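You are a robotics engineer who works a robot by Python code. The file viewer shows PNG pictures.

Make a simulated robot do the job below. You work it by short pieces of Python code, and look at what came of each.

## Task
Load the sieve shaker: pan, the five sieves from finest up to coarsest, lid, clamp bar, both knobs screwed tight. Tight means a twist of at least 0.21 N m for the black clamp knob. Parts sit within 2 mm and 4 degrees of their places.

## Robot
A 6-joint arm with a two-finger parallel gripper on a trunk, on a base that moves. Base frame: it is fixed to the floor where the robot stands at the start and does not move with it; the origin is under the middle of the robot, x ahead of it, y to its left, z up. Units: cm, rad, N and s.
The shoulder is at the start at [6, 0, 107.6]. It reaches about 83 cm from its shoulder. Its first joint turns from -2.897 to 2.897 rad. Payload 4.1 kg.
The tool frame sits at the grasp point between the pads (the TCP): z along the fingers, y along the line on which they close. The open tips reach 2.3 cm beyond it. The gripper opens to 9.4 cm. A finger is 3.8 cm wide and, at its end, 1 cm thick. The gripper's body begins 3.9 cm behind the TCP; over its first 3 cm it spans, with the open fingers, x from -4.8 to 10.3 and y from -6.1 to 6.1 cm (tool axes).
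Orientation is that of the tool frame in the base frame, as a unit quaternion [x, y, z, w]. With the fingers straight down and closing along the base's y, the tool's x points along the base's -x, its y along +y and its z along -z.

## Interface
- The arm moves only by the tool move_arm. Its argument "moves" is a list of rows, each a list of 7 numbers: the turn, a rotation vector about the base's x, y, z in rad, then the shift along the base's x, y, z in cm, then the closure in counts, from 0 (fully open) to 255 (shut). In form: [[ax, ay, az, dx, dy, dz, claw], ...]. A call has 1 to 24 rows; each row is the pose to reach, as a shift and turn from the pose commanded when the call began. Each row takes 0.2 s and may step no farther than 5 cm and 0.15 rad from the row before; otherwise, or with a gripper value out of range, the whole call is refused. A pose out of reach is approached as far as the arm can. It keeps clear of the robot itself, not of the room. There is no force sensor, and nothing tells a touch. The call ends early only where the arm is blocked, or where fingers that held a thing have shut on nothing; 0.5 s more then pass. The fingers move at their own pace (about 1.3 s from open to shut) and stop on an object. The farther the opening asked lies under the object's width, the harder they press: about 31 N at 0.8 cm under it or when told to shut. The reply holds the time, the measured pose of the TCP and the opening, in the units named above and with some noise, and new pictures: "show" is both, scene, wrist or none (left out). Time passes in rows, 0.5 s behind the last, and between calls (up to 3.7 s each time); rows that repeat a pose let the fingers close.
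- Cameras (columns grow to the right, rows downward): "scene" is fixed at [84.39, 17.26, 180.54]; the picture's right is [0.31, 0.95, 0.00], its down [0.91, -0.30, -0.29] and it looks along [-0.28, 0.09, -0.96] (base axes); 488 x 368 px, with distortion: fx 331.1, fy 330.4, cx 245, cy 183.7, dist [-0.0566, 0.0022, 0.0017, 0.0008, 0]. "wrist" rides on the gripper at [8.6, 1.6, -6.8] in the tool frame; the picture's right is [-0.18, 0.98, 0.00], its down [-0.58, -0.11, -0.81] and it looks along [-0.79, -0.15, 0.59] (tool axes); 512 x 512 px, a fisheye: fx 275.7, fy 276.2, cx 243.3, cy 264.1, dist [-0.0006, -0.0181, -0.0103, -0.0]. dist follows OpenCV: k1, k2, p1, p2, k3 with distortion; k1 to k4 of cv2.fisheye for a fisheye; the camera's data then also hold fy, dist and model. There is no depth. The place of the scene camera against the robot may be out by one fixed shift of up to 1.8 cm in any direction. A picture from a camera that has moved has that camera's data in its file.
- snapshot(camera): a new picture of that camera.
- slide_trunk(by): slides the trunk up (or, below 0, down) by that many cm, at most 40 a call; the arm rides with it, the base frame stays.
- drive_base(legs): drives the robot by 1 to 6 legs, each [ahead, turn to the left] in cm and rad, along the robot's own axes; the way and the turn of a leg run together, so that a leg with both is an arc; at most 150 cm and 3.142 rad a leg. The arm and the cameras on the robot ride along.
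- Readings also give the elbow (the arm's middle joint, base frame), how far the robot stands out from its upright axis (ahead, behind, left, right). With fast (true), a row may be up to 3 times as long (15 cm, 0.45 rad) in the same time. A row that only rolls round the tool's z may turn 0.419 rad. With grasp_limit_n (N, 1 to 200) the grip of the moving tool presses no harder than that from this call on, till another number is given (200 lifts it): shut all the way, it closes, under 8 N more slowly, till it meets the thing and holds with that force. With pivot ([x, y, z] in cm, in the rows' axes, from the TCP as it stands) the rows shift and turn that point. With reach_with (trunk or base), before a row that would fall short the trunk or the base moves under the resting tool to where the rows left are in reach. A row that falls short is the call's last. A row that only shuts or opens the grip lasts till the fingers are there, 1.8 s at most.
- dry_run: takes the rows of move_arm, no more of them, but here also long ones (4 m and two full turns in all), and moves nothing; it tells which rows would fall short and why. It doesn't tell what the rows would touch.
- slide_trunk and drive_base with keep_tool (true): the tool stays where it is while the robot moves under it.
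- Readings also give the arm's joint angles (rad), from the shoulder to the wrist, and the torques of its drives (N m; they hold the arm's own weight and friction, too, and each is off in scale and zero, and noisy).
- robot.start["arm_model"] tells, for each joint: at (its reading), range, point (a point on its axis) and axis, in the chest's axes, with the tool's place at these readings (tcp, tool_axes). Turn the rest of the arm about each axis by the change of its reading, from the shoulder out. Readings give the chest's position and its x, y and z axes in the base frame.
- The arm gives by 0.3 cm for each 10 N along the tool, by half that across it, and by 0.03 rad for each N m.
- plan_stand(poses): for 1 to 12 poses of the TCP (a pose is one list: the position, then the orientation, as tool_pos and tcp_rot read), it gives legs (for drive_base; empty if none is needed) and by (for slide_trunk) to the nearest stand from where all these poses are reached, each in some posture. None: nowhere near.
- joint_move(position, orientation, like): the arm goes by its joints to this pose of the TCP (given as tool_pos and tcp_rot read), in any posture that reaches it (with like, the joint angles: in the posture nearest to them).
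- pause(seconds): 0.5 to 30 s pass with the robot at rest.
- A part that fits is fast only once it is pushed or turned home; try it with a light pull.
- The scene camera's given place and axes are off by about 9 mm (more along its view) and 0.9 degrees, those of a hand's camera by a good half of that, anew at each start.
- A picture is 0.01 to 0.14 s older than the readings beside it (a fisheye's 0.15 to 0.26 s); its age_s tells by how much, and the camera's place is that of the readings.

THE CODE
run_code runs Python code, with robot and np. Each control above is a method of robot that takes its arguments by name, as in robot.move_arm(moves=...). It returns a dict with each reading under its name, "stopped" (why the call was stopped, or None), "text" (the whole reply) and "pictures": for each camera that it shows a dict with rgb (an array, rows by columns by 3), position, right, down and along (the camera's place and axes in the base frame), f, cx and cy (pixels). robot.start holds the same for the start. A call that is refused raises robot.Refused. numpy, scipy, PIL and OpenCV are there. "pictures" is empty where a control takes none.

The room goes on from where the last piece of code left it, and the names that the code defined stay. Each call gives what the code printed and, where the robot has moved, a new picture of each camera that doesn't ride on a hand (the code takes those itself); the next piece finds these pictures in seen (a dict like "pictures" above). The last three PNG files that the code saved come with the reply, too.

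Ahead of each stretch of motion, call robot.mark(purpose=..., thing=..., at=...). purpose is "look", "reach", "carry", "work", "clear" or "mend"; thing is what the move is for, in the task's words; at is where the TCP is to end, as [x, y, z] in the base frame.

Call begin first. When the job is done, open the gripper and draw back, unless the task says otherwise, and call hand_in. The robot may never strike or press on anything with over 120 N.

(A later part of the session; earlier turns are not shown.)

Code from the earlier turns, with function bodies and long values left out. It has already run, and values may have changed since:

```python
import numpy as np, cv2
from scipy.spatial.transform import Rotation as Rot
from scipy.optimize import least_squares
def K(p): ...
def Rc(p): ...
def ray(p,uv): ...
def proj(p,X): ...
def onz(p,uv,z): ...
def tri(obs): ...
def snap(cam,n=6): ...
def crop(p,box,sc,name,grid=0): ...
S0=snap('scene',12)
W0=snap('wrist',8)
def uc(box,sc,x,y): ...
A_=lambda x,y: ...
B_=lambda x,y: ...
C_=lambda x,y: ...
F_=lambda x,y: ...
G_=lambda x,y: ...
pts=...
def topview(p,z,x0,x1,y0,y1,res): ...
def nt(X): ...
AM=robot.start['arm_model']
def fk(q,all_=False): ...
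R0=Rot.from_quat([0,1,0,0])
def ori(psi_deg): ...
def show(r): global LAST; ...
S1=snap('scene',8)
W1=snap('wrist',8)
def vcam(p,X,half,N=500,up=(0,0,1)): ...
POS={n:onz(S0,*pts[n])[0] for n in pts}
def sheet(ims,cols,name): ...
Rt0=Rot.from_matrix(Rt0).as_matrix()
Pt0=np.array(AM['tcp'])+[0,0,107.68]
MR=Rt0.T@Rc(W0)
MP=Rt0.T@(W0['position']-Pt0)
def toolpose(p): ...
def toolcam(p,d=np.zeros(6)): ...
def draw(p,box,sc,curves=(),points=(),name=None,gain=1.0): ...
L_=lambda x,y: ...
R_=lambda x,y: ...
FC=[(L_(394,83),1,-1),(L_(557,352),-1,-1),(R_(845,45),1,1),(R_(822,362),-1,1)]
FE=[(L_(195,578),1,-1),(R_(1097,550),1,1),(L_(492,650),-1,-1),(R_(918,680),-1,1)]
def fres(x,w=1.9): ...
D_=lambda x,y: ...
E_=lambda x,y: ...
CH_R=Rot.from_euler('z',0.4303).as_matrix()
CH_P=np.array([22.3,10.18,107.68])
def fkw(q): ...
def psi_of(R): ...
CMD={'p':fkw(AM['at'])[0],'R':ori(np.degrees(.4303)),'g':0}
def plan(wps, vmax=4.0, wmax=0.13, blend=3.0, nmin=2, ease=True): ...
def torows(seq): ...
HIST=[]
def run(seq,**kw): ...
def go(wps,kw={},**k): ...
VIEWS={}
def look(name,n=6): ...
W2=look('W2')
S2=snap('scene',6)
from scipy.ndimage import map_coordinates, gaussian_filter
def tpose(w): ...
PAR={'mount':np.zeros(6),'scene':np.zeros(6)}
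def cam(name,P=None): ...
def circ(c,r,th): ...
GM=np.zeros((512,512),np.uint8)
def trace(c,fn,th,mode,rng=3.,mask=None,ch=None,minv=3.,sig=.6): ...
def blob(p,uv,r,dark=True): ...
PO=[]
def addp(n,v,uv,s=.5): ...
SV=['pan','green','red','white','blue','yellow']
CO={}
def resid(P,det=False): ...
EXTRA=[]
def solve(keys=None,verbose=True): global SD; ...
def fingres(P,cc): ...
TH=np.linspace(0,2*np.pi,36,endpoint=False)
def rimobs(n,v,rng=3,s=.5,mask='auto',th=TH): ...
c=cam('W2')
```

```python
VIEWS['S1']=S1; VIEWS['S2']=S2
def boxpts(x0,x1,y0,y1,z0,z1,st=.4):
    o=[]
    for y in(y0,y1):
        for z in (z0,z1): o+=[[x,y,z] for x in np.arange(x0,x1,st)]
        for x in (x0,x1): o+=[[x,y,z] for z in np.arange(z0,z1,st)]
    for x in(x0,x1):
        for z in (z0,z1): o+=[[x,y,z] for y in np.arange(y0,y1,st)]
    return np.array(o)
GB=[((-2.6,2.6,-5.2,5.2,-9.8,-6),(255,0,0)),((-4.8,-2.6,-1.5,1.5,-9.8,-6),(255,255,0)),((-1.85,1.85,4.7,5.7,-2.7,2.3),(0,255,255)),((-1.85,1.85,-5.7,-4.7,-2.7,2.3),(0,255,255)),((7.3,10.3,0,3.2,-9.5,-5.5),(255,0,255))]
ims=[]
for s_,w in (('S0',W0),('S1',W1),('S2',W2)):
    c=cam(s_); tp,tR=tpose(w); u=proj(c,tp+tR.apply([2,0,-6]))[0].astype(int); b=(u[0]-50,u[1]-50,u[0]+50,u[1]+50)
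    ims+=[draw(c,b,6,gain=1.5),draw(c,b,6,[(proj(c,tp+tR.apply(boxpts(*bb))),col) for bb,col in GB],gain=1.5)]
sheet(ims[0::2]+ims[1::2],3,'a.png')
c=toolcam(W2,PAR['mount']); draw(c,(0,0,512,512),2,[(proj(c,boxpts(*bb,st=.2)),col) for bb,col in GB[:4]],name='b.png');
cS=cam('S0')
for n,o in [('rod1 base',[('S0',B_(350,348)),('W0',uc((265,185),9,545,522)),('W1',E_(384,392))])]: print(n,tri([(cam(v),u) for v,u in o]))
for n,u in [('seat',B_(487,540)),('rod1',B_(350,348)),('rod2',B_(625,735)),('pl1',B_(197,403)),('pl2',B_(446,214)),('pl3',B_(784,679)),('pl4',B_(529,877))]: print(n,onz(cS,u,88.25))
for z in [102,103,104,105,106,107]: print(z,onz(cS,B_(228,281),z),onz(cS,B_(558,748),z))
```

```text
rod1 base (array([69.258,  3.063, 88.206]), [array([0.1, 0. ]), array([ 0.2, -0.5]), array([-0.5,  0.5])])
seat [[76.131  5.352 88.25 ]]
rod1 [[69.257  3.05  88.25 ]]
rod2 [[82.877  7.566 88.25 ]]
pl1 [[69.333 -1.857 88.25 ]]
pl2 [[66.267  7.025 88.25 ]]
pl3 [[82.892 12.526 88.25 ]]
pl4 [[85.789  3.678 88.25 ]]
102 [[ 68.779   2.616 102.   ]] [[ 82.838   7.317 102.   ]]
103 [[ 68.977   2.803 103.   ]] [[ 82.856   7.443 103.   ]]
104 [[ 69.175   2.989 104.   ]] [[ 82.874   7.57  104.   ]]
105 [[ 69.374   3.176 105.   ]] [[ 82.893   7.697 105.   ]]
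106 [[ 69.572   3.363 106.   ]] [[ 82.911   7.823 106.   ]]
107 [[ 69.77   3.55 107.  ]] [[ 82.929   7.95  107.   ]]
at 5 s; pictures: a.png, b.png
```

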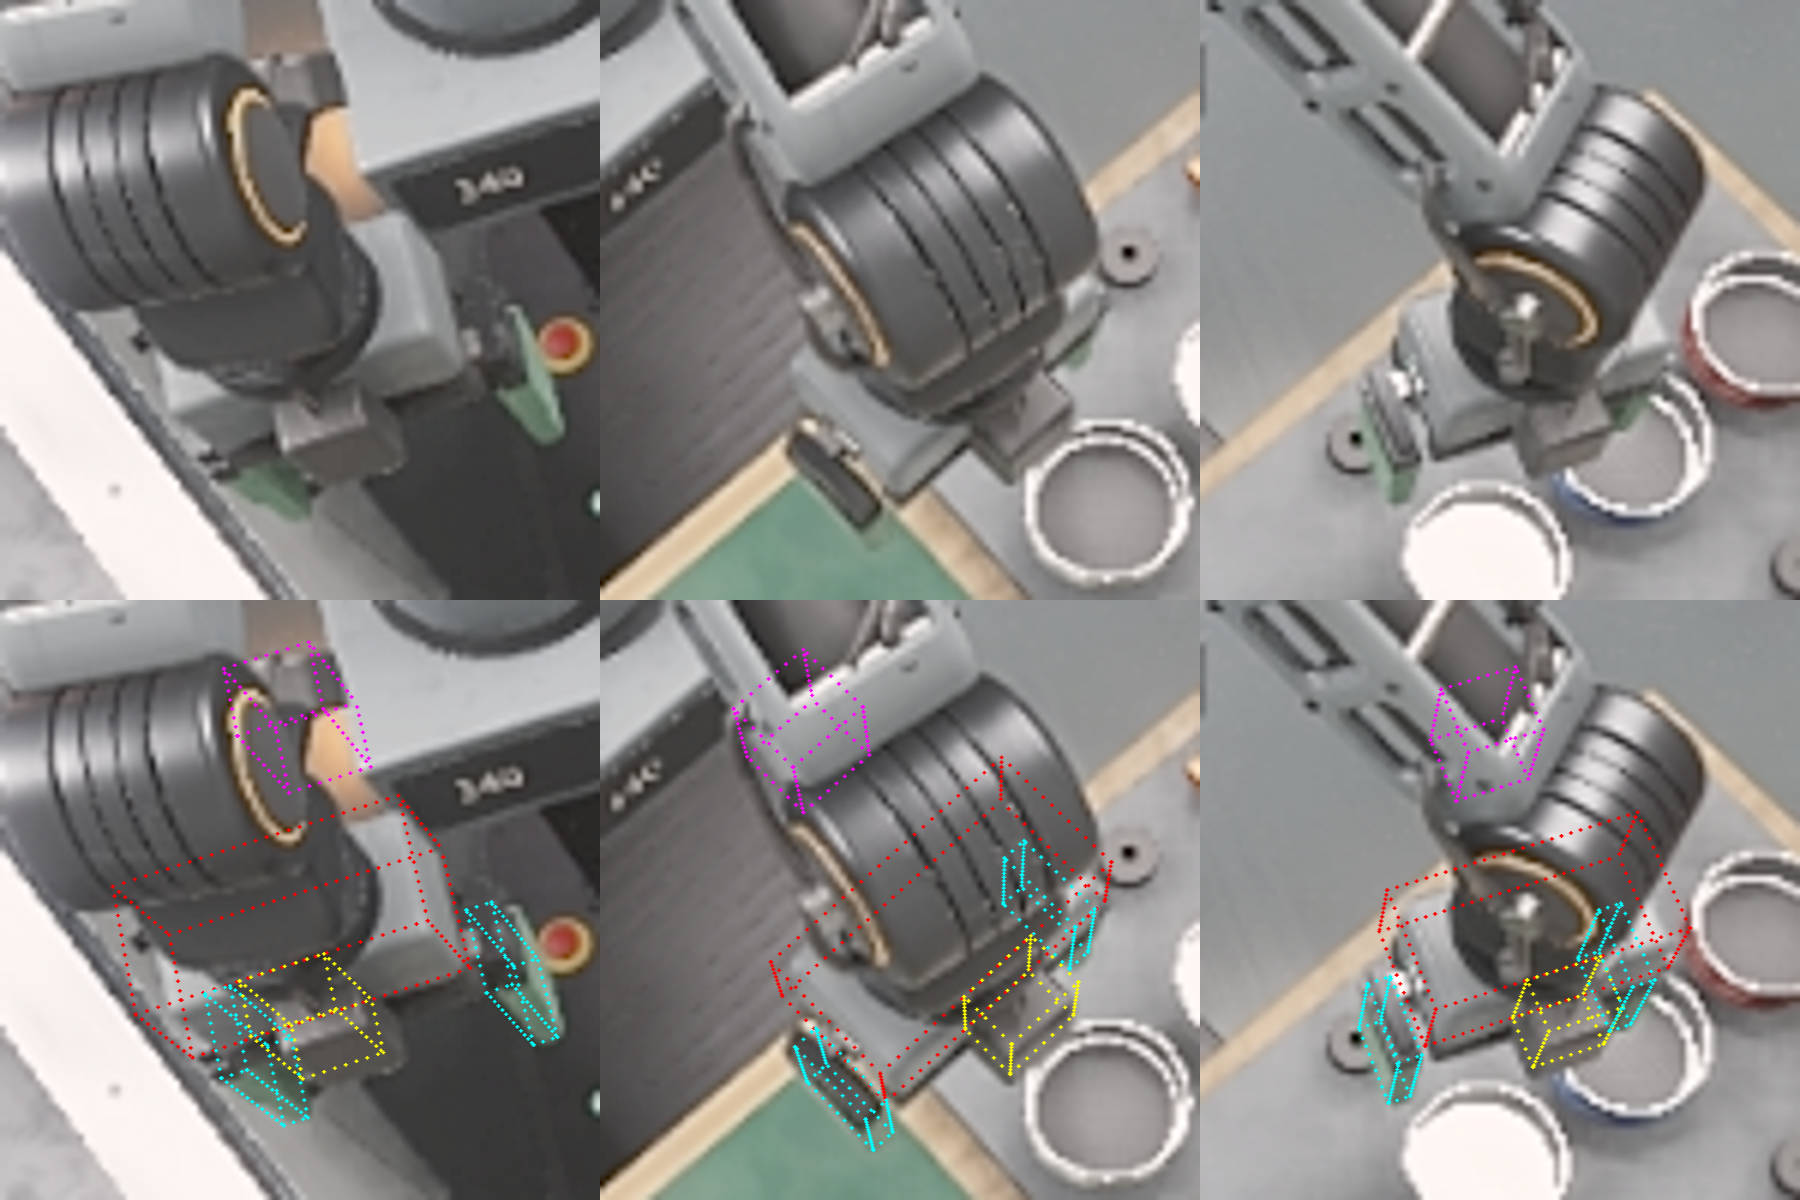

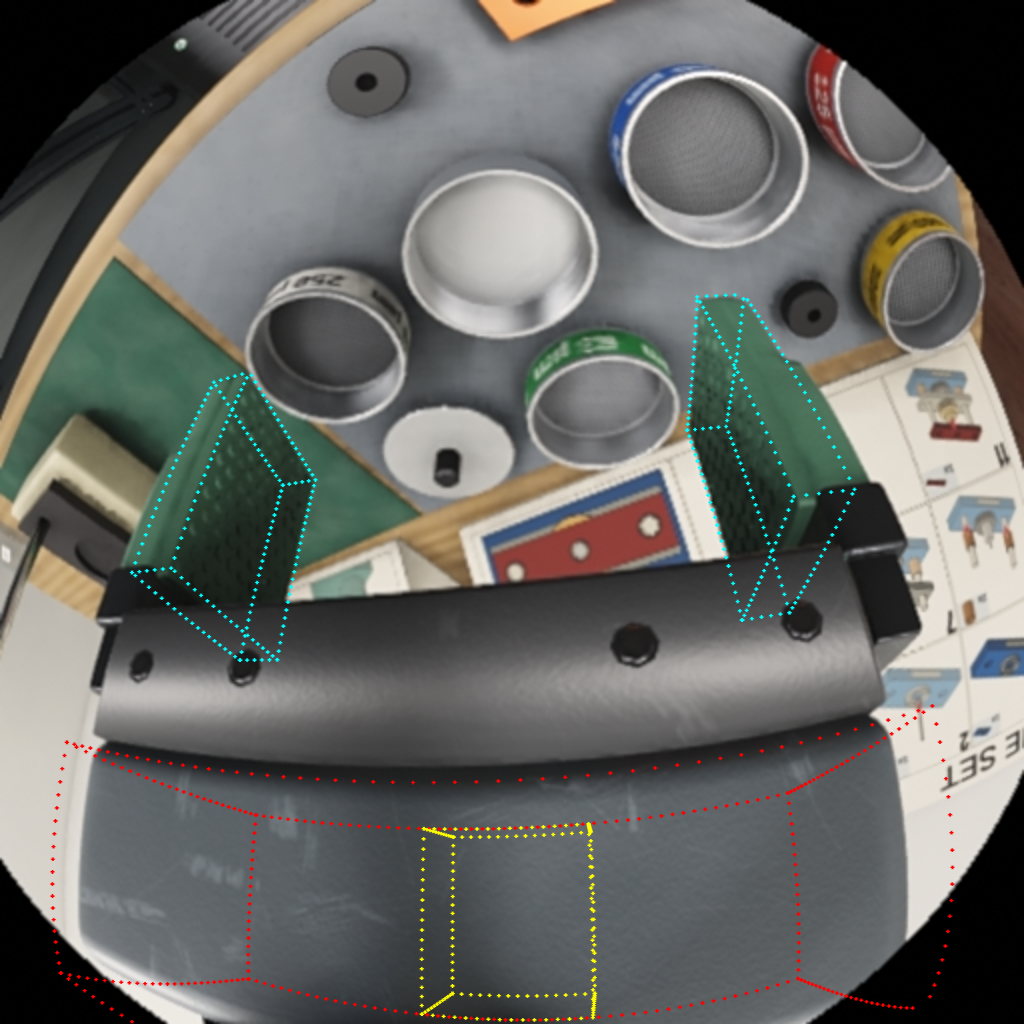

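```python
c=PAR['c_pan']; PSI=-20
robot.mark(purpose='reach',thing='pan',at=[float(c[0]),float(c[1]),87.3])
go([((c[0],c[1],92.5),ori(PSI),0),((c[0],c[1],87.35),ori(PSI),0)],vmax=3,blend=2)
W3=look('W3'); PAR['v_W3']=np.zeros(6)
TH2=np.linspace(0,2*np.pi,72,endpoint=False)
c=cam('W3'); draw(c,(0,0,512,330),3,[(proj(c,circ(PAR['c_'+n],PAR['r_rim'][0],TH2)),(255,0,0)) for n in SV],name='a.png');
```

```text
t 6.6 stopped None pos [60.48, 39.71, 87.35] rot [0.174, 0.985, 0.0, -0.001] open 9.4
  q [-0.26, 0.611, 0.0, 1.948, 0.002, 0.585, 1.035] tau [0.08, -14.56, -0.13, -5.01, -0.05, -0.01, -0.11] chest [22.44, 10.19, 107.65] base [22.33, 10.17, 0.43]
  cmd [60.529 39.734 87.35 ] [-20.   0.   0.] fk [60.433 39.683 87.337] [-19.847   0.13   -0.093] meas [-20.036   0.113  -0.02 ]
W3 cam->tool [60.566 39.532 87.339] [-19.874   0.081  -0.048]
at 7 s; pictures: scene, a.png
```

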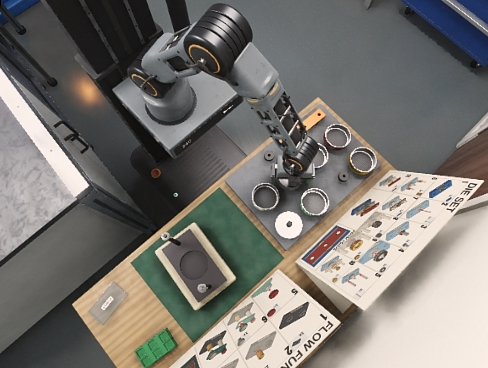

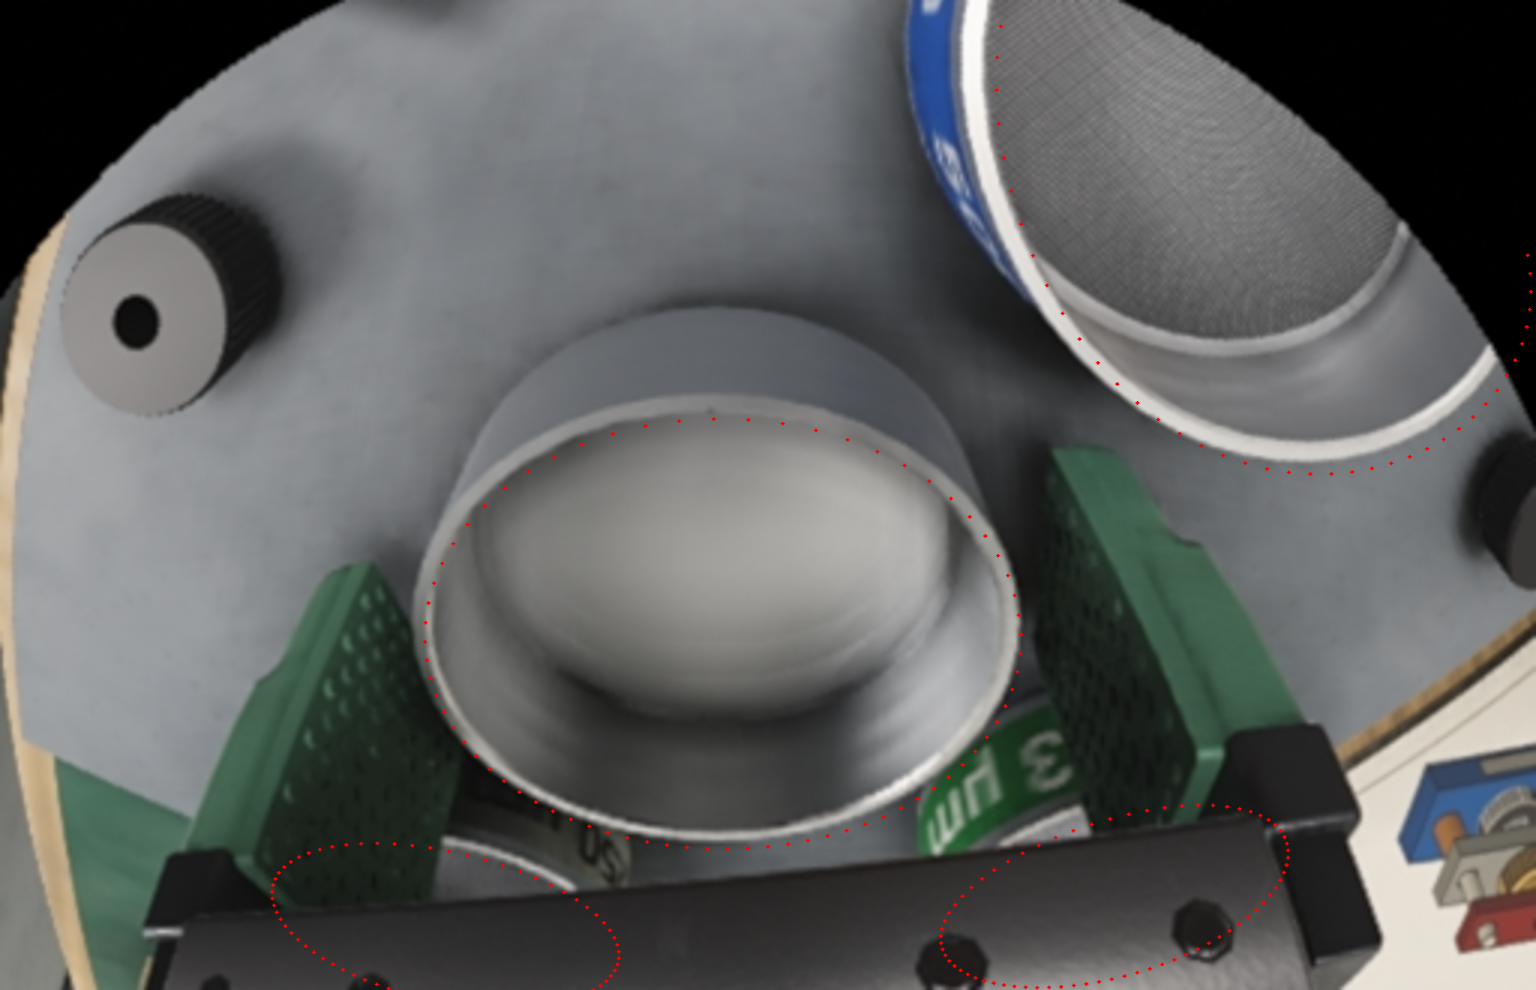

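```python
def band(c,fn_in,fn_out,th,rng=3.,mask=None,minv=4.):
    # centre of a bright band between two circles
    img=gaussian_filter(c['img'].mean(2),.5); mid=lambda t:(fn_in(t)+fn_out(t))/2
    uv=proj(c,mid(th)); t=proj(c,mid(th+1e-3))-uv; t/=np.linalg.norm(t,axis=1)[:,None]; n=np.c_[t[:,1],-t[:,0]]
    hw=np.maximum(np.abs(((proj(c,fn_out(th))-proj(c,fn_in(th)))*n).sum(1))/2,1.2)
    out=[]; s=np.arange(-rng,rng+.001,.1)
    for i,u in enumerate(uv):
        if not(2<u[0]<509 and 2<u[1]<509): continue
        if mask is not None and not mask[int(u[1]),int(u[0])]: continue
        f=lambda o: map_coordinates(img,[u[1]+(s+o)*n[i,1],u[0]+(s+o)*n[i,0]],order=3,prefilter=False,mode='nearest')
        a=f(-hw[i]+.5)-f(-hw[i]-.5); b=f(hw[i]-.5)-f(hw[i]+.5)
        v=np.sqrt(np.clip(a,0,None)*np.clip(b,0,None)); j=np.argmax(v)
        if 0<j<len(s)-1 and v[j]>minv: out.append([th[i],*(u+s[j]*n[i]),*n[i]])
    return np.array(out).reshape(-1,5)
def rimobs(n,v,rng=3,s=.5,mask='auto',th=TH):
    c=cam(v); m=(GM if c['model']=='fisheye' else None) if isinstance(mask,str) else mask
    r=PAR['r_rim'][0]
    CO[(n,'r_rim',v)]=(band(c,lambda t:circ(PAR['c_'+n],r-.12,t),lambda t:circ(PAR['c_'+n],r+.12,t),th,rng,m),s)
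addp('knob1','W3',blob(W3,uc((0,0),3,137,322),13),.4)
for k in [k for k in CO if k[2]=='W0' and k[0]!='white']: del CO[k]
def level(P,cc):
    z=np.array([P['c_'+n][2] for n in SV[1:]]); return {'level':(z-z.mean())/.02,'knobz':np.array([P['p_knob1'][2]-P['p_knob2'][2]])/.04}
EXTRA[:]=[fingres,level]
for it in range(3):
    for n in ['pan','blue']: rimobs(n,'W3',[11,4,2][it])
    if it>0:
        for n in SV:
            for v in ['W1','W2']: rimobs(n,v,2)
    solve(None,it==2)
print(np.degrees(PAR['mount'][3:]),np.degrees(PAR['scene'][3:]))
def report(th=.8):
    for k,v in resid(PAR,True).items():
        if np.sqrt(np.mean(v**2))>th: print(k,len(v),np.round(np.sqrt(np.mean(v**2)),2),np.round(np.mean(v),2),end='; ')
    print()
report(); print(resid(PAR,True)['fing'])
c=cam('W3'); cp=PAR['c_pan']
draw(c,(0,0,512,330),3,[(proj(c,circ(PAR['c_'+n],PAR['r_rim'][0],TH2)),(255,0,0)) for n in SV]+[(proj(c,circ(cp-[0,0,h],4.0,TH2)),col) for h,col in[(2.6,(0,255,0)),(3.0,(255,255,0)),(3.4,(0,255,255))]],name='a.png')
tp,tR=tpose(W3); print('pan in tool',tR.inv().apply(cp-tp-PAR['v_W3'][:3]))
```

```text
rms 0.6490386425911622
mount [-0.984  0.11  -0.178 -0.001 -0.002  0.006] +- [0.093 0.034 0.126 0.001 0.002 0.002]
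scene [-0.082 -0.156  0.018 -0.004 -0.012 -0.018] +- [0.599 0.459 0.353 0.005 0.006 0.003]
p_barL [49.255 42.669 85.638] +- [0.148 0.173 0.299]
p_mat2 [ 69.014 -12.938  82.234] +- [0.211 0.169 0.238]
p_mat3 [82.138 29.801 82.193] +- [0.172 0.099 0.215]
p_knob1 [51.812 36.191 85.343] +- [0.092 0.045 0.112]
p_pl2 [66.168  6.895 88.1  ] +- [0.156 0.164 0.317]
p_knob2 [65.524 55.333 85.345] +- [0.087 0.086 0.117]
p_pl1 [69.248 -2.075 88.31 ] +- [0.159 0.118 0.181]
p_lidk [73.804 34.227 86.327] +- [0.131 0.081 0.172]
p_mat1 [55.668 18.752 82.092] +- [0.117 0.072 0.154]
c_pan [60.374 39.737 86.839] +- [0.077 0.039 0.111]
c_green [70.178 43.536 86.819] +- [0.073 0.051 0.113]
c_red [53.121 58.392 86.825] +- [0.099 0.088 0.114]
c_white [63.921 30.475 86.819] +- [0.079 0.033 0.111]
c_blue [56.756 49.053 86.815] +- [0.085 0.058 0.112]
c_yellow [62.896 62.558 86.823] +- [0.092 0.095 0.115]
r_rim [3.892] +- [0.011]
v_W0 [-0.091  0.014 -0.002 -0.     0.     0.001] +- [0.105 0.098 0.052 0.001 0.001 0.002]
v_W1 [ 0.029 -0.025 -0.019 -0.001 -0.001 -0.001] +- [0.033 0.034 0.03  0.001 0.001 0.001]
v_W2 [-0.058  0.008 -0.027 -0.     0.     0.007] +- [0.033 0.024 0.031 0.001 0.001 0.001]
fing [ 1.86  -2.846 -1.302 -1.242  4.817  2.302] +- [0.028 0.086 0.082 0.083 0.059 0.05 ]
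v_W3 [ 0.018  0.014  0.102  0.002 -0.    -0.001] +- [0.029 0.028 0.051 0.002 0.001 0.001]
[-0.058 -0.094  0.344] [-0.223 -0.702 -1.041]
('c', 'yellow', 'r_rim', 'W1') 31 0.91 0.13; ('c', 'pan', 'r_rim', 'W3') 30 1.16 0.04; mount 6 0.88 -0.28; v_W1 6 0.97 -0.63; v_W2 6 2.93 0.71; v_W3 6 1.69 0.81; fing 19 1.12 0.27; 
[ 0.447 -0.144  0.595 -0.802  0.667 -0.619  0.099  3.419  0.182  0.373 -0.863  0.033 -0.563 -0.108 -0.038  0.011 -0.502  2.93   0.031]
pan in tool [0.084 0.012 0.6  ]
at 7 s; pictures: a.png
```

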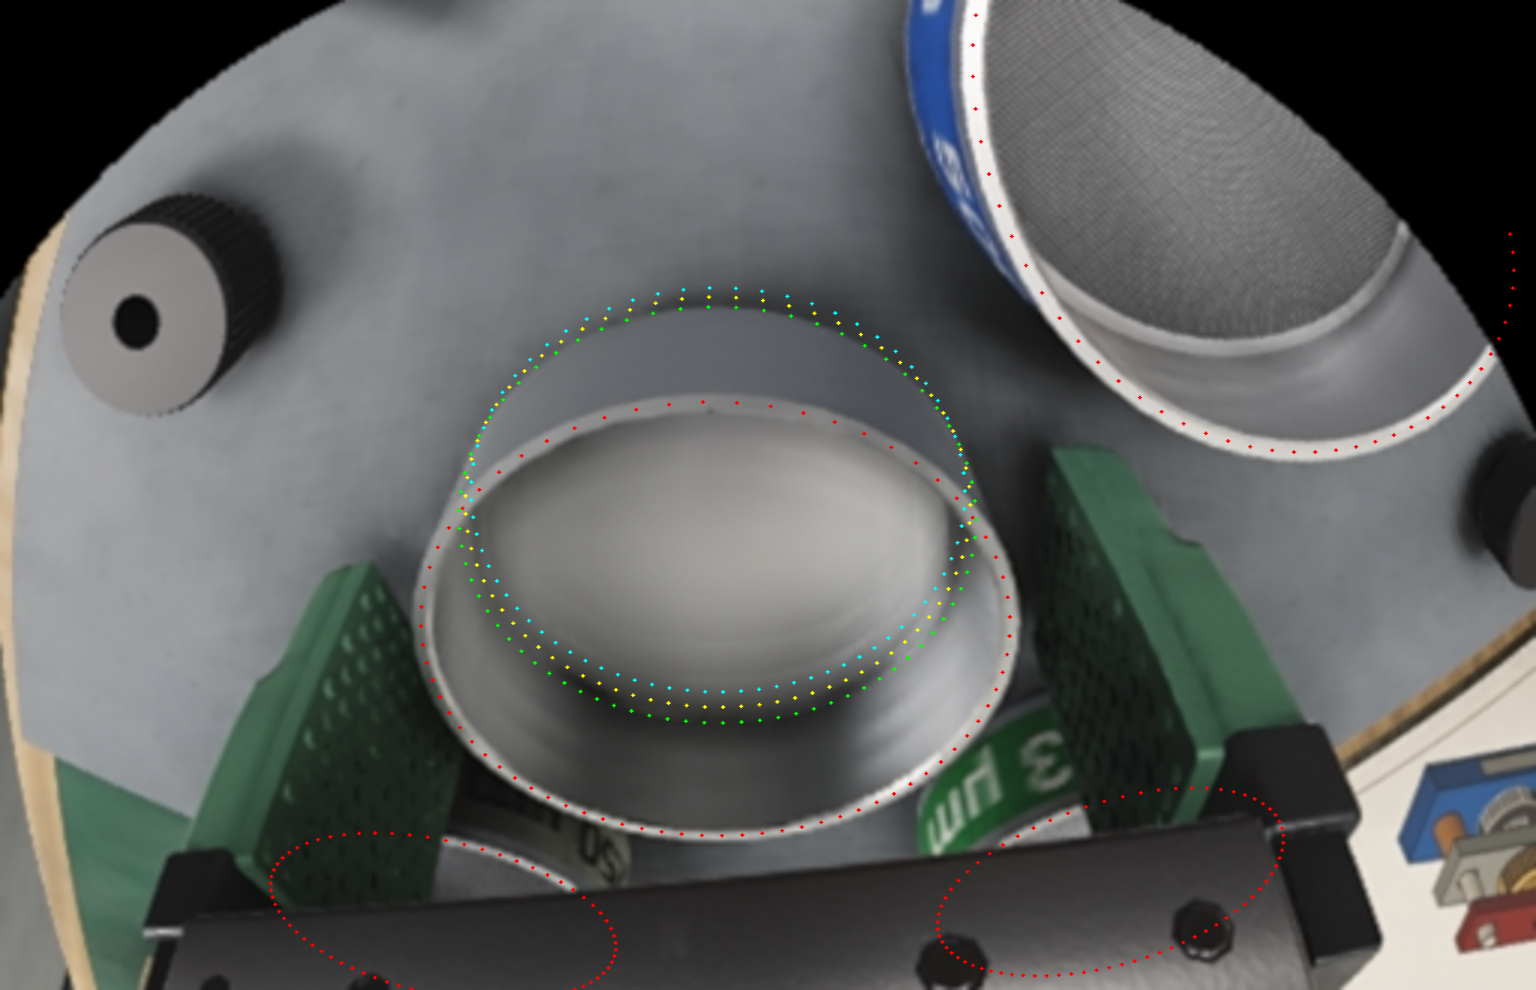

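```python
def grip(g,**kw): return run([(CMD['p'].copy(),CMD['R'],g)],**kw)
grip(255)
W4=look('W4')
sheet([draw(cam('W1'),(50,125,120,195),10,gain=1.8),draw(cam('W0'),(300,230,370,300),10,gain=1.8),draw(cam('S0'),(160,228,230,298),10,gain=1.4)],3,'b.png')
draw(W4,(0,0,512,330),3,name='a.png');
```

```text
t 7.8 stopped None pos [60.5, 39.72, 87.36] rot [0.174, 0.985, 0.0, -0.001] open 7.94
  q [-0.26, 0.611, 0.0, 1.946, 0.003, 0.585, 1.035] tau [-0.43, -14.4, -0.12, -4.29, -0.04, -0.03, -0.03] chest [22.44, 10.19, 107.64] base [22.33, 10.17, 0.43]
  cmd [60.529 39.734 87.35 ] [-20.   0.   0.] fk [60.494 39.747 87.38 ] [-19.894   0.099   0.022] meas [-20.036   0.113  -0.02 ]
W4 cam->tool [60.589 39.537 87.339] [-19.869   0.073  -0.013]
at 8 s; pictures: scene, a.png
```

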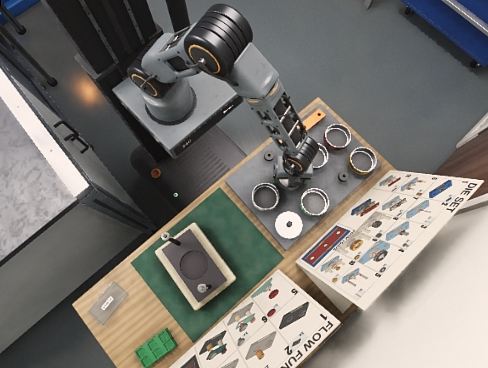

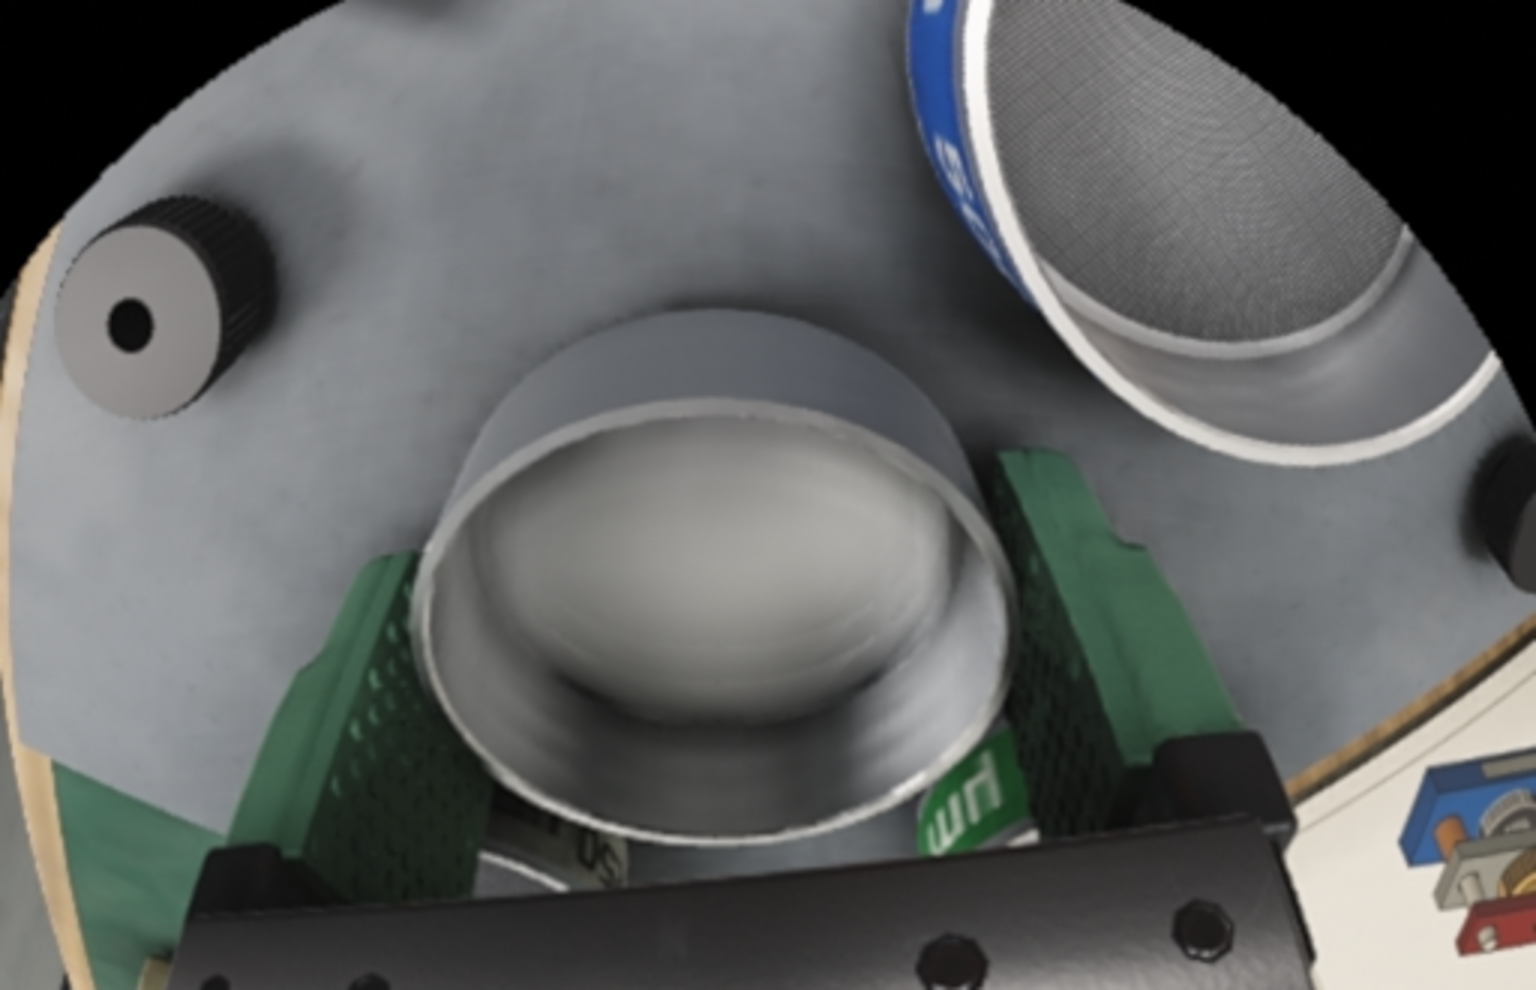

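```python
def resid(P,det=False):
    r={}; C={}
    def cc(v):
        if v not in C: C[v]=cam(v,P)
        return C[v]
    for n,v,uv,s in PO: r[('p',n,v)]=(proj(cc(v),P['p_'+n])[0]-uv)/s
    for (n,rn,v),(a,s) in CO.items():
        if len(a): r[('c',n,rn,v)]=((proj(cc(v),circ(P['c_'+n],P[rn][0],a[:,0]))-a[:,1:3])*a[:,3:5]).sum(1)/s
    r['mount']=P['mount']/[.7,.5,.5,.008,.008,.008]; r['scene']=P['scene']/[1,1,1.2,.012,.012,.012]
    for k in P:
        if k.startswith('v_'): r[k]=P[k]/([.12,.12,.06,.002,.002,.003] if k=='v_W0' else [.05,.05,.04,.0018,.0018,.003])
    for f in EXTRA: r.update(f(P,cc))
    return r if det else np.concatenate([np.ravel(x) for x in r.values()])
for v,u in [('S0',B_(350,348)),('W0',uc((265,185),9,545,522)),('W1',E_(384,392))]: addp('rod1b',v,u,.7)
PAR['p_rod1b']=np.array([69.2,3,88.25])
solve(None,False)
print(PAR['mount'],PAR['r_rim'],PAR['fing'],[PAR['v_W%d'%i] for i in range(4)])
cS=cam('S0')
for n,u in [('seat',B_(487,540)),('rod1',B_(350,348)),('rod2',B_(625,735)),('pl1',B_(197,403)),('pl2',B_(446,214)),('pl3',B_(784,679)),('pl4',B_(529,877))]: print(n,onz(cS,u,88.25))
print(PAR['p_rod1b'],PAR['p_pl1'],PAR['p_pl2'],PAR['c_pan'])
PAR['c_seat']=onz(cS,B_(487,540),88.25)[0]; PAR['r_seat']=np.array([4.05])
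ims=[]
for v,b,g in [('W1',(50,125,120,195),1.8),('W0',(300,230,370,300),1.8),('S0',(160,228,230,298),1.4)]:
    c=cam(v); ims+=[draw(c,b,8,gain=g),draw(c,b,8,[(proj(c,circ(PAR['c_seat'],4.05,TH)),(255,0,0))],gain=g)]
sheet(ims[0::2]+ims[1::2],3,'a.png')
```

```text
[-1.062  0.071 -0.064 -0.002 -0.003  0.005] [3.892] [ 1.84  -2.783 -1.26  -1.201  4.762  2.301] [array([-0.051, -0.008, -0.01 , -0.001,  0.001,  0.001]), array([ 0.026, -0.047, -0.017, -0.002, -0.002, -0.001]), array([-0.064,  0.004, -0.035, -0.   ,  0.   ,  0.007]), array([ 0.036,  0.043,  0.095,  0.003, -0.001, -0.003])]
seat [[76.237  5.225 88.25 ]]
rod1 [[69.344  2.902 88.25 ]]
rod2 [[83.004  7.459 88.25 ]]
pl1 [[69.43  -2.022 88.25 ]]
pl2 [[66.336  6.885 88.25 ]]
pl3 [[83.009 12.437 88.25 ]]
pl4 [[85.934  3.562 88.25 ]]
[69.333  2.927 88.08 ] [69.403 -2.08  88.197] [66.31   6.89  87.985] [60.467 39.723 86.729]
at 8 s; pictures: a.png
```

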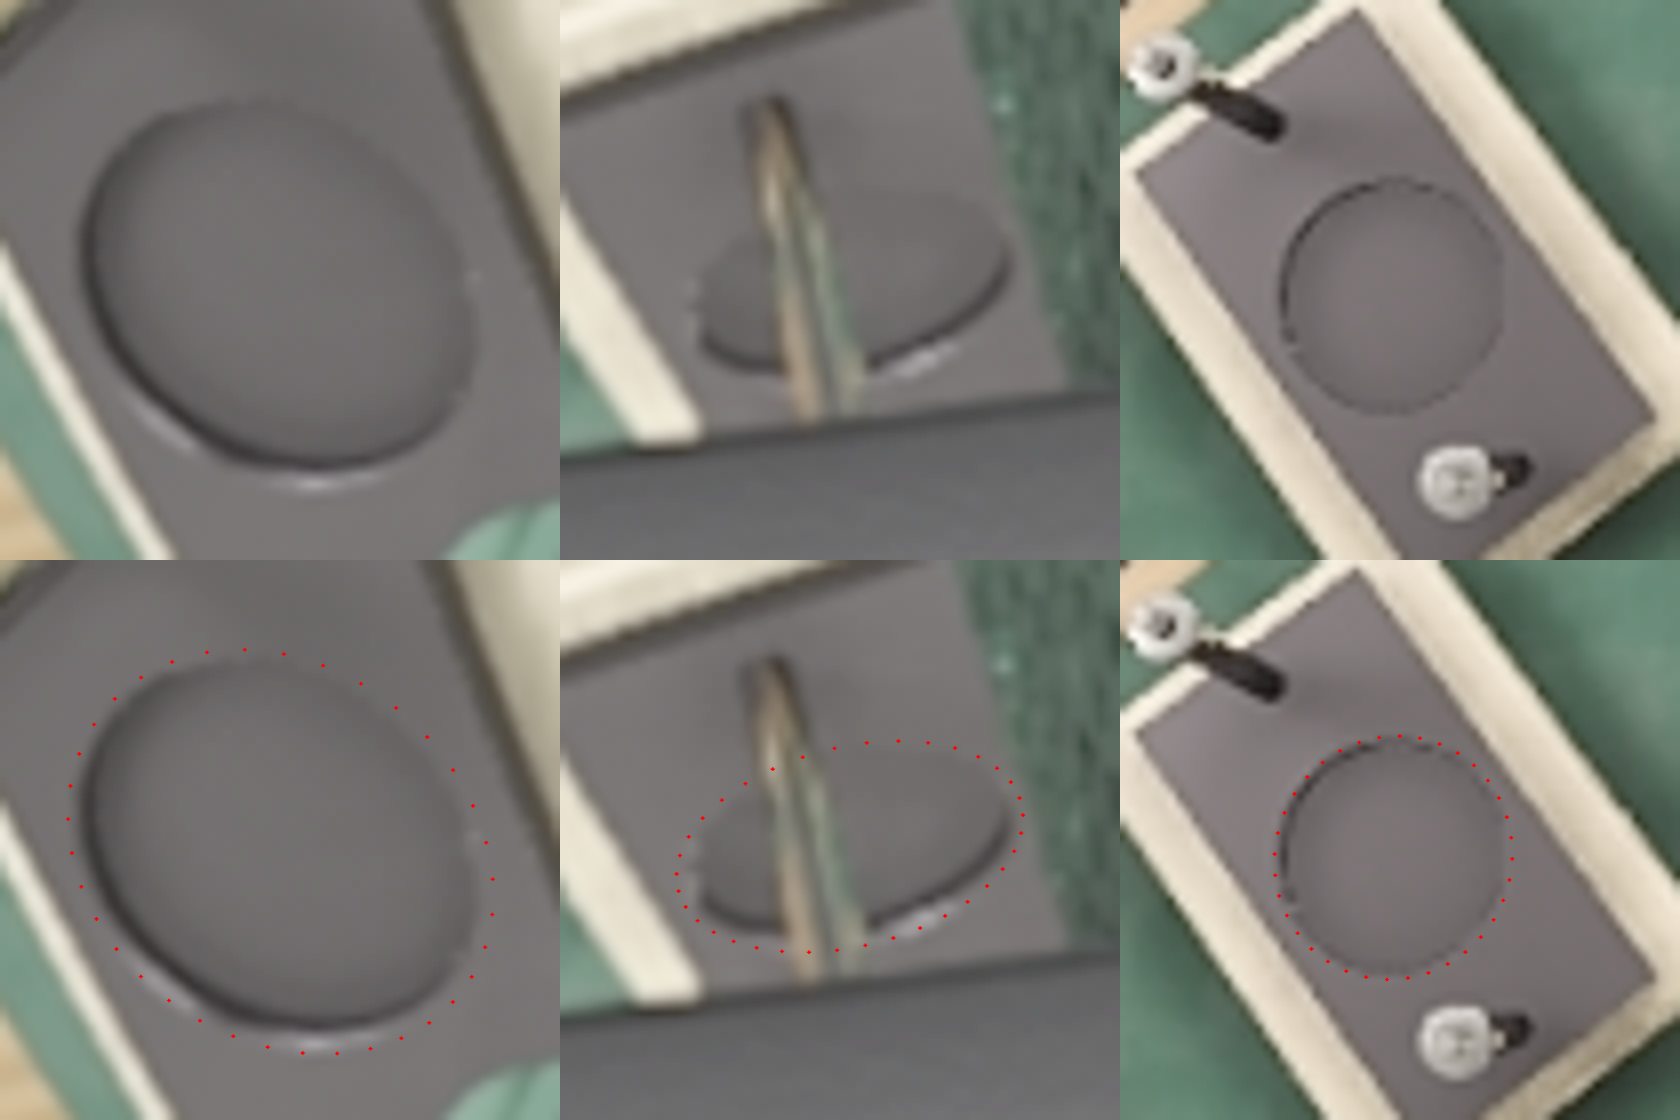

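```python
PAR['r_seat']=np.array([3.8]); PAR['c_seat']=np.array([76.18,5.19,88.15])
for it in range(2):
    for v in ['W1','S0']:
        CO[('seat','r_seat',v)]=(trace(cam(v),lambda t:circ(PAR['c_seat'],PAR['r_seat'][0],t),TH,-1,1.8,minv=.7),.7)
    def plate(P,cc):
        z=P['c_seat'][2]; return {'plate':np.array([P['p_pl1'][2]-z,P['p_pl2'][2]-z,P['p_rod1b'][2]-z])/.08}
    EXTRA[:]=[fingres,level,plate]
    solve(None,False); print(PAR['c_seat'],SD['c_seat'],PAR['r_seat'])
report()
SEAT=PAR['c_seat'].copy(); RA=np.radians(18.5); RU=np.array([np.cos(RA),np.sin(RA),0]); RT=np.array([-np.sin(RA),np.cos(RA),0])
def ik(p,R,q0=None):
    q0=np.array(LAST['joint angles'] if q0 is None else q0,float); idx=[0,1,3,4,5,6]
    def f(x):
        q=q0.copy(); q[idx]=x; a,b=fkw(q); return np.r_[a-p,30*(b*R.inv()).as_rotvec()]
    s=least_squares(f,q0[idx]); q=q0.copy(); q[idx]=s.x; return q,np.abs(s.fun).max()
def bdist(X,b):
    lo=np.array(b[0::2]); hi=np.array(b[1::2]); return np.linalg.norm(np.maximum(np.maximum(lo-X,X-hi),0),axis=1)
def rodpts():
    o=[]; t=np.linspace(0,2*np.pi,16,endpoint=False)
    for s in(-1,1):
        for z in np.arange(88.5,108.1,.5):
            c=SEAT+s*7.2*RU; c[2]=z; o.append(circ(c,1.15 if 103<=z<=104.5 else .5,t))
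    return np.vstack(o)
def clearance(p,R,op=9.4):
    X=rodpts(); Xt=R.inv().apply(X-p); h=op/2
    B={'body':(-2.7,2.7,-5.1,5.1,-10.5,-3.9),'block':(-4.9,-2.6,-1.7,1.7,-10.5,-5),'camera':(2.6,10.5,-1.2,3.8,-11,-4.5),'f1':(-2,2,h,h+1.4,-5.5,2.3),'f2':(-2,2,-h-1.4,-h,-5.5,2.3)}
    d={k:bdist(Xt,b).min() for k,b in B.items()}
    q,e=ik(p,R); _,_,J=fk(q,True); J=[CH_P+CH_R@j for j in J]
    a=J[5]-J[4]; a/=np.linalg.norm(a); y=np.cross([0,0,1],a); y/=np.linalg.norm(y); z=np.cross(a,y)
    Xa=(X-J[5])@np.array([a,y,z]).T
    d['fore']=bdist(Xa,(-25,0,-4.2,4.2,-3.3,3.3)).min()
    hx=np.cross(y,[0,0,1]); d['wrist']=bdist((X-J[5])@np.array([hx,y,[0,0,1]]).T,(-3.4,3.4,-4.6,4.6,-7,3.4)).min()
    return {k:round(float(v),2) for k,v in d.items()},q
for z in (96,91.3):
  for s in [10,6,4,2,0]: print(z,s,*clearance(np.r_[(SEAT+s*RT)[:2],z],ori(PSI)))
```

```text
[76.213  5.148 88.157] [0.146 0.096 0.149] [3.84]
[76.215  5.149 88.158] [0.146 0.096 0.149] [3.839]
('c', 'yellow', 'r_rim', 'W1') 31 0.9 0.12; ('c', 'pan', 'r_rim', 'W3') 30 1.08 0.0; v_W1 6 0.91 -0.66; v_W2 6 1.19 0.04; v_W3 6 1.32 0.76; fing 19 0.99 0.16; 
96 10 {'body': 6.06, 'block': 6.03, 'camera': 10.41, 'f1': 11.68, 'f2': 5.28, 'fore': 7.87, 'wrist': 6.23} [0.387 0.489 0.    1.814 0.    0.838 0.392]
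96 6 {'body': 2.93, 'block': 3.32, 'camera': 6.87, 'f1': 7.87, 'f2': 2.44, 'fore': 5.26, 'wrist': 3.27} [0.47  0.522 0.    1.76  0.    0.86  0.31 ]
96 4 {'body': 1.42, 'block': 2.08, 'camera': 5.26, 'f1': 6.02, 'f2': 1.41, 'fore': 4.54, 'wrist': 2.03} [0.509 0.542 0.    1.727 0.    0.873 0.27 ]
96 2 {'body': 0.82, 'block': 1.21, 'camera': 3.7, 'f1': 4.32, 'f2': 1.89, 'fore': 4.43, 'wrist': 1.78} [0.547 0.563 0.    1.69  0.    0.888 0.232]
96 0 {'body': 1.79, 'block': 1.76, 'camera': 2.13, 'f1': 2.91, 'f2': 2.91, 'fore': 4.83, 'wrist': 2.5} [0.584 0.587 0.    1.649 0.    0.905 0.195]
91.3 10 {'body': 6.18, 'block': 6.14, 'camera': 10.43, 'f1': 12.23, 'f2': 5.71, 'fore': 6.87, 'wrist': 5.82} [ 0.387  0.583  0.     1.831 -0.     0.728  0.392]
91.3 6 {'body': 3.17, 'block': 3.53, 'camera': 6.91, 'f1': 8.36, 'f2': 2.58, 'fore': 3.55, 'wrist': 2.62} [0.47  0.613 0.    1.776 0.    0.752 0.31 ]
91.3 4 {'body': 1.86, 'block': 2.4, 'camera': 5.31, 'f1': 6.48, 'f2': 1.41, 'fore': 2.05, 'wrist': 1.38} [0.509 0.632 0.    1.743 0.    0.767 0.27 ]
91.3 2 {'body': 1.45, 'block': 1.71, 'camera': 3.76, 'f1': 4.7, 'f2': 1.89, 'fore': 1.19, 'wrist': 1.13} [0.547 0.652 0.    1.706 0.    0.783 0.232]
91.3 0 {'body': 2.15, 'block': 2.13, 'camera': 2.25, 'f1': 3.14, 'f2': 3.14, 'fore': 1.52, 'wrist': 1.86} [0.584 0.674 0.    1.666 0.    0.802 0.195]
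at 8 s; pictures: none, as the robot has not moved
```

```python
def xy(p,z): return np.array([p[0],p[1],z],float)
def mark(purpose,thing,at): robot.mark(purpose=purpose,thing=thing,at=[round(float(x),2) for x in at])
mark('carry','pan',xy(SEAT,91.4))
go([(xy(CMD['p'],94.5),ori(PSI),255),(xy(SEAT+9*RT+.6*RU,97),ori(PSI),255),(xy(SEAT,96.5),ori(PSI),255)],vmax=3.2,blend=2.5)
W5=look('W5'); PAR['v_W5']=np.zeros(6); S5=snap('scene')
c=cam('W5'); draw(c,(0,0,512,512),2,[(proj(c,circ(PAR['c_seat'],PAR['r_seat'][0],TH)),(255,0,0))],name='a.png',gain=1.3)
crop(S5,(110,180,270,340),6,'b.png');
```

```text
t 11.2 stopped stopped in row 15: the held thing left the tool; the commanded pose is now the measured one pos [74.97, 9.63, 96.8] rot [0.173, 0.985, 0.001, -0.001] open 1.67
  q [0.496, 0.529, 0.0, 1.719, 0.003, 0.895, 0.278] tau [-0.36, -14.47, -0.06, -6.23, 0.06, -0.05, -0.15] chest [22.42, 10.21, 107.65] base [22.33, 10.17, 0.43]
  cmd [76.215  5.149 96.5  ] [-20.   0.   0.] fk [75.031  9.603 96.818] [-19.801   0.122   0.103] meas [-19.923   0.133   0.093]
t: 11.2
tool_pos: [74.97, 9.63, 96.8]
tcp_rot: [0.173, 0.985, 0.001, -0.001]
opening: 1.67
joint angles: [0.496, 0.529, 0.0, 1.719, 0.003, 0.895, 0.278]
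joint torques: [-0.36, -14.47, -0.06, -6.23, 0.06, -0.05, -0.15]
elbow: [46.54, 11.33, 132.75]
joints allow a turn about the tool's z of: [2.618, -3.142]
trunk travel left (down, up): [-50.6, 8.4]
robot x, y, heading: [22.33, 10.17, 0.43]
stands out: [53.2, 26.1, 28.5, 27.8]
chest position: [22.42, 10.21, 107.65]
chest axes: [[0.9089, 0.417, 0.0001], [-0.417, 0.9089, -0.0004], [-0.0002, 0.0003, 1.0]]
stopped in row 15: the held thing left the tool; the commanded pose is now the measured one
Traceback (most recent call last):
  File "code19", line 5, in <module>
    go([(xy(CMD['p'],94.5),ori(PSI),255),(xy(SEAT+9*RT+.6*RU,97),ori(PSI),255),(xy(SEAT,96.5),ori(PSI),255)],vmax=3.2,blend=2.5)
    ~~^^^^^^^^^^^^^^^^^^^^^^^^^^^^^^^^^^^^^^^^^^^^^^^^^^^^^^^^^^^^^^^^^^^^^^^^^^^^^^^^^^^^^^^^^^^^^^^^^^^^^^^^^^^^^^^^^^^^^^^^^^
  File "code10", line 39, in go
    def go(wps,kw={},**k): return run(plan(wps,**k),**kw)
                                  ~~~^^^^^^^^^^^^^^^^^^^^
  File "code10", line 37, in run
    if r['stopped']: print(r['text']); raise RuntimeError('stopped')
                                       ^^^^^^^^^^^^^^^^^^^^^^^^^^^^^
RuntimeError: stopped
at 11 s; pictures: scene
```

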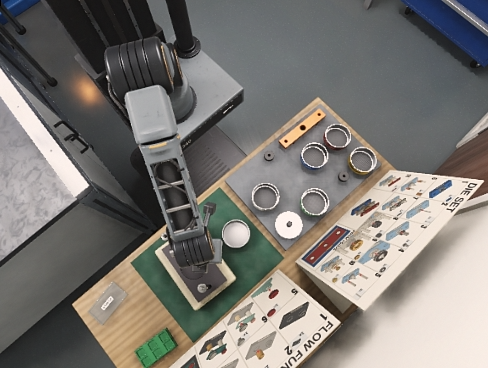

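```python
def resync(g=None):
    p,R=fkw(LAST['joint angles']); CMD['p']=p; CMD['R']=R
    if g is not None: CMD['g']=g
resync()
W5=look('W5'); PAR['v_W5']=np.zeros(6); S5=snap('scene'); VIEWS['S5']=S5
c=cam('W5'); draw(c,(0,0,512,512),2,[(proj(c,circ(PAR['c_seat'],PAR['r_seat'][0],TH)),(255,0,0))],name='a.png',gain=1.3)
sheet([draw(S0,(190,90,390,290),4),draw(S5,(190,90,390,290),4)],2,'b.png')
crop(S5,(206,204,266,264),14,'c.png');
print(onz(cam('S5'),[236,234],85.5))
```

```text
W5 cam->tool [75.216  9.508 96.838] [-19.708   0.33    0.077]
[[71.78  18.826 85.5  ]]
at 11 s; pictures: a.png, b.png, c.png
```

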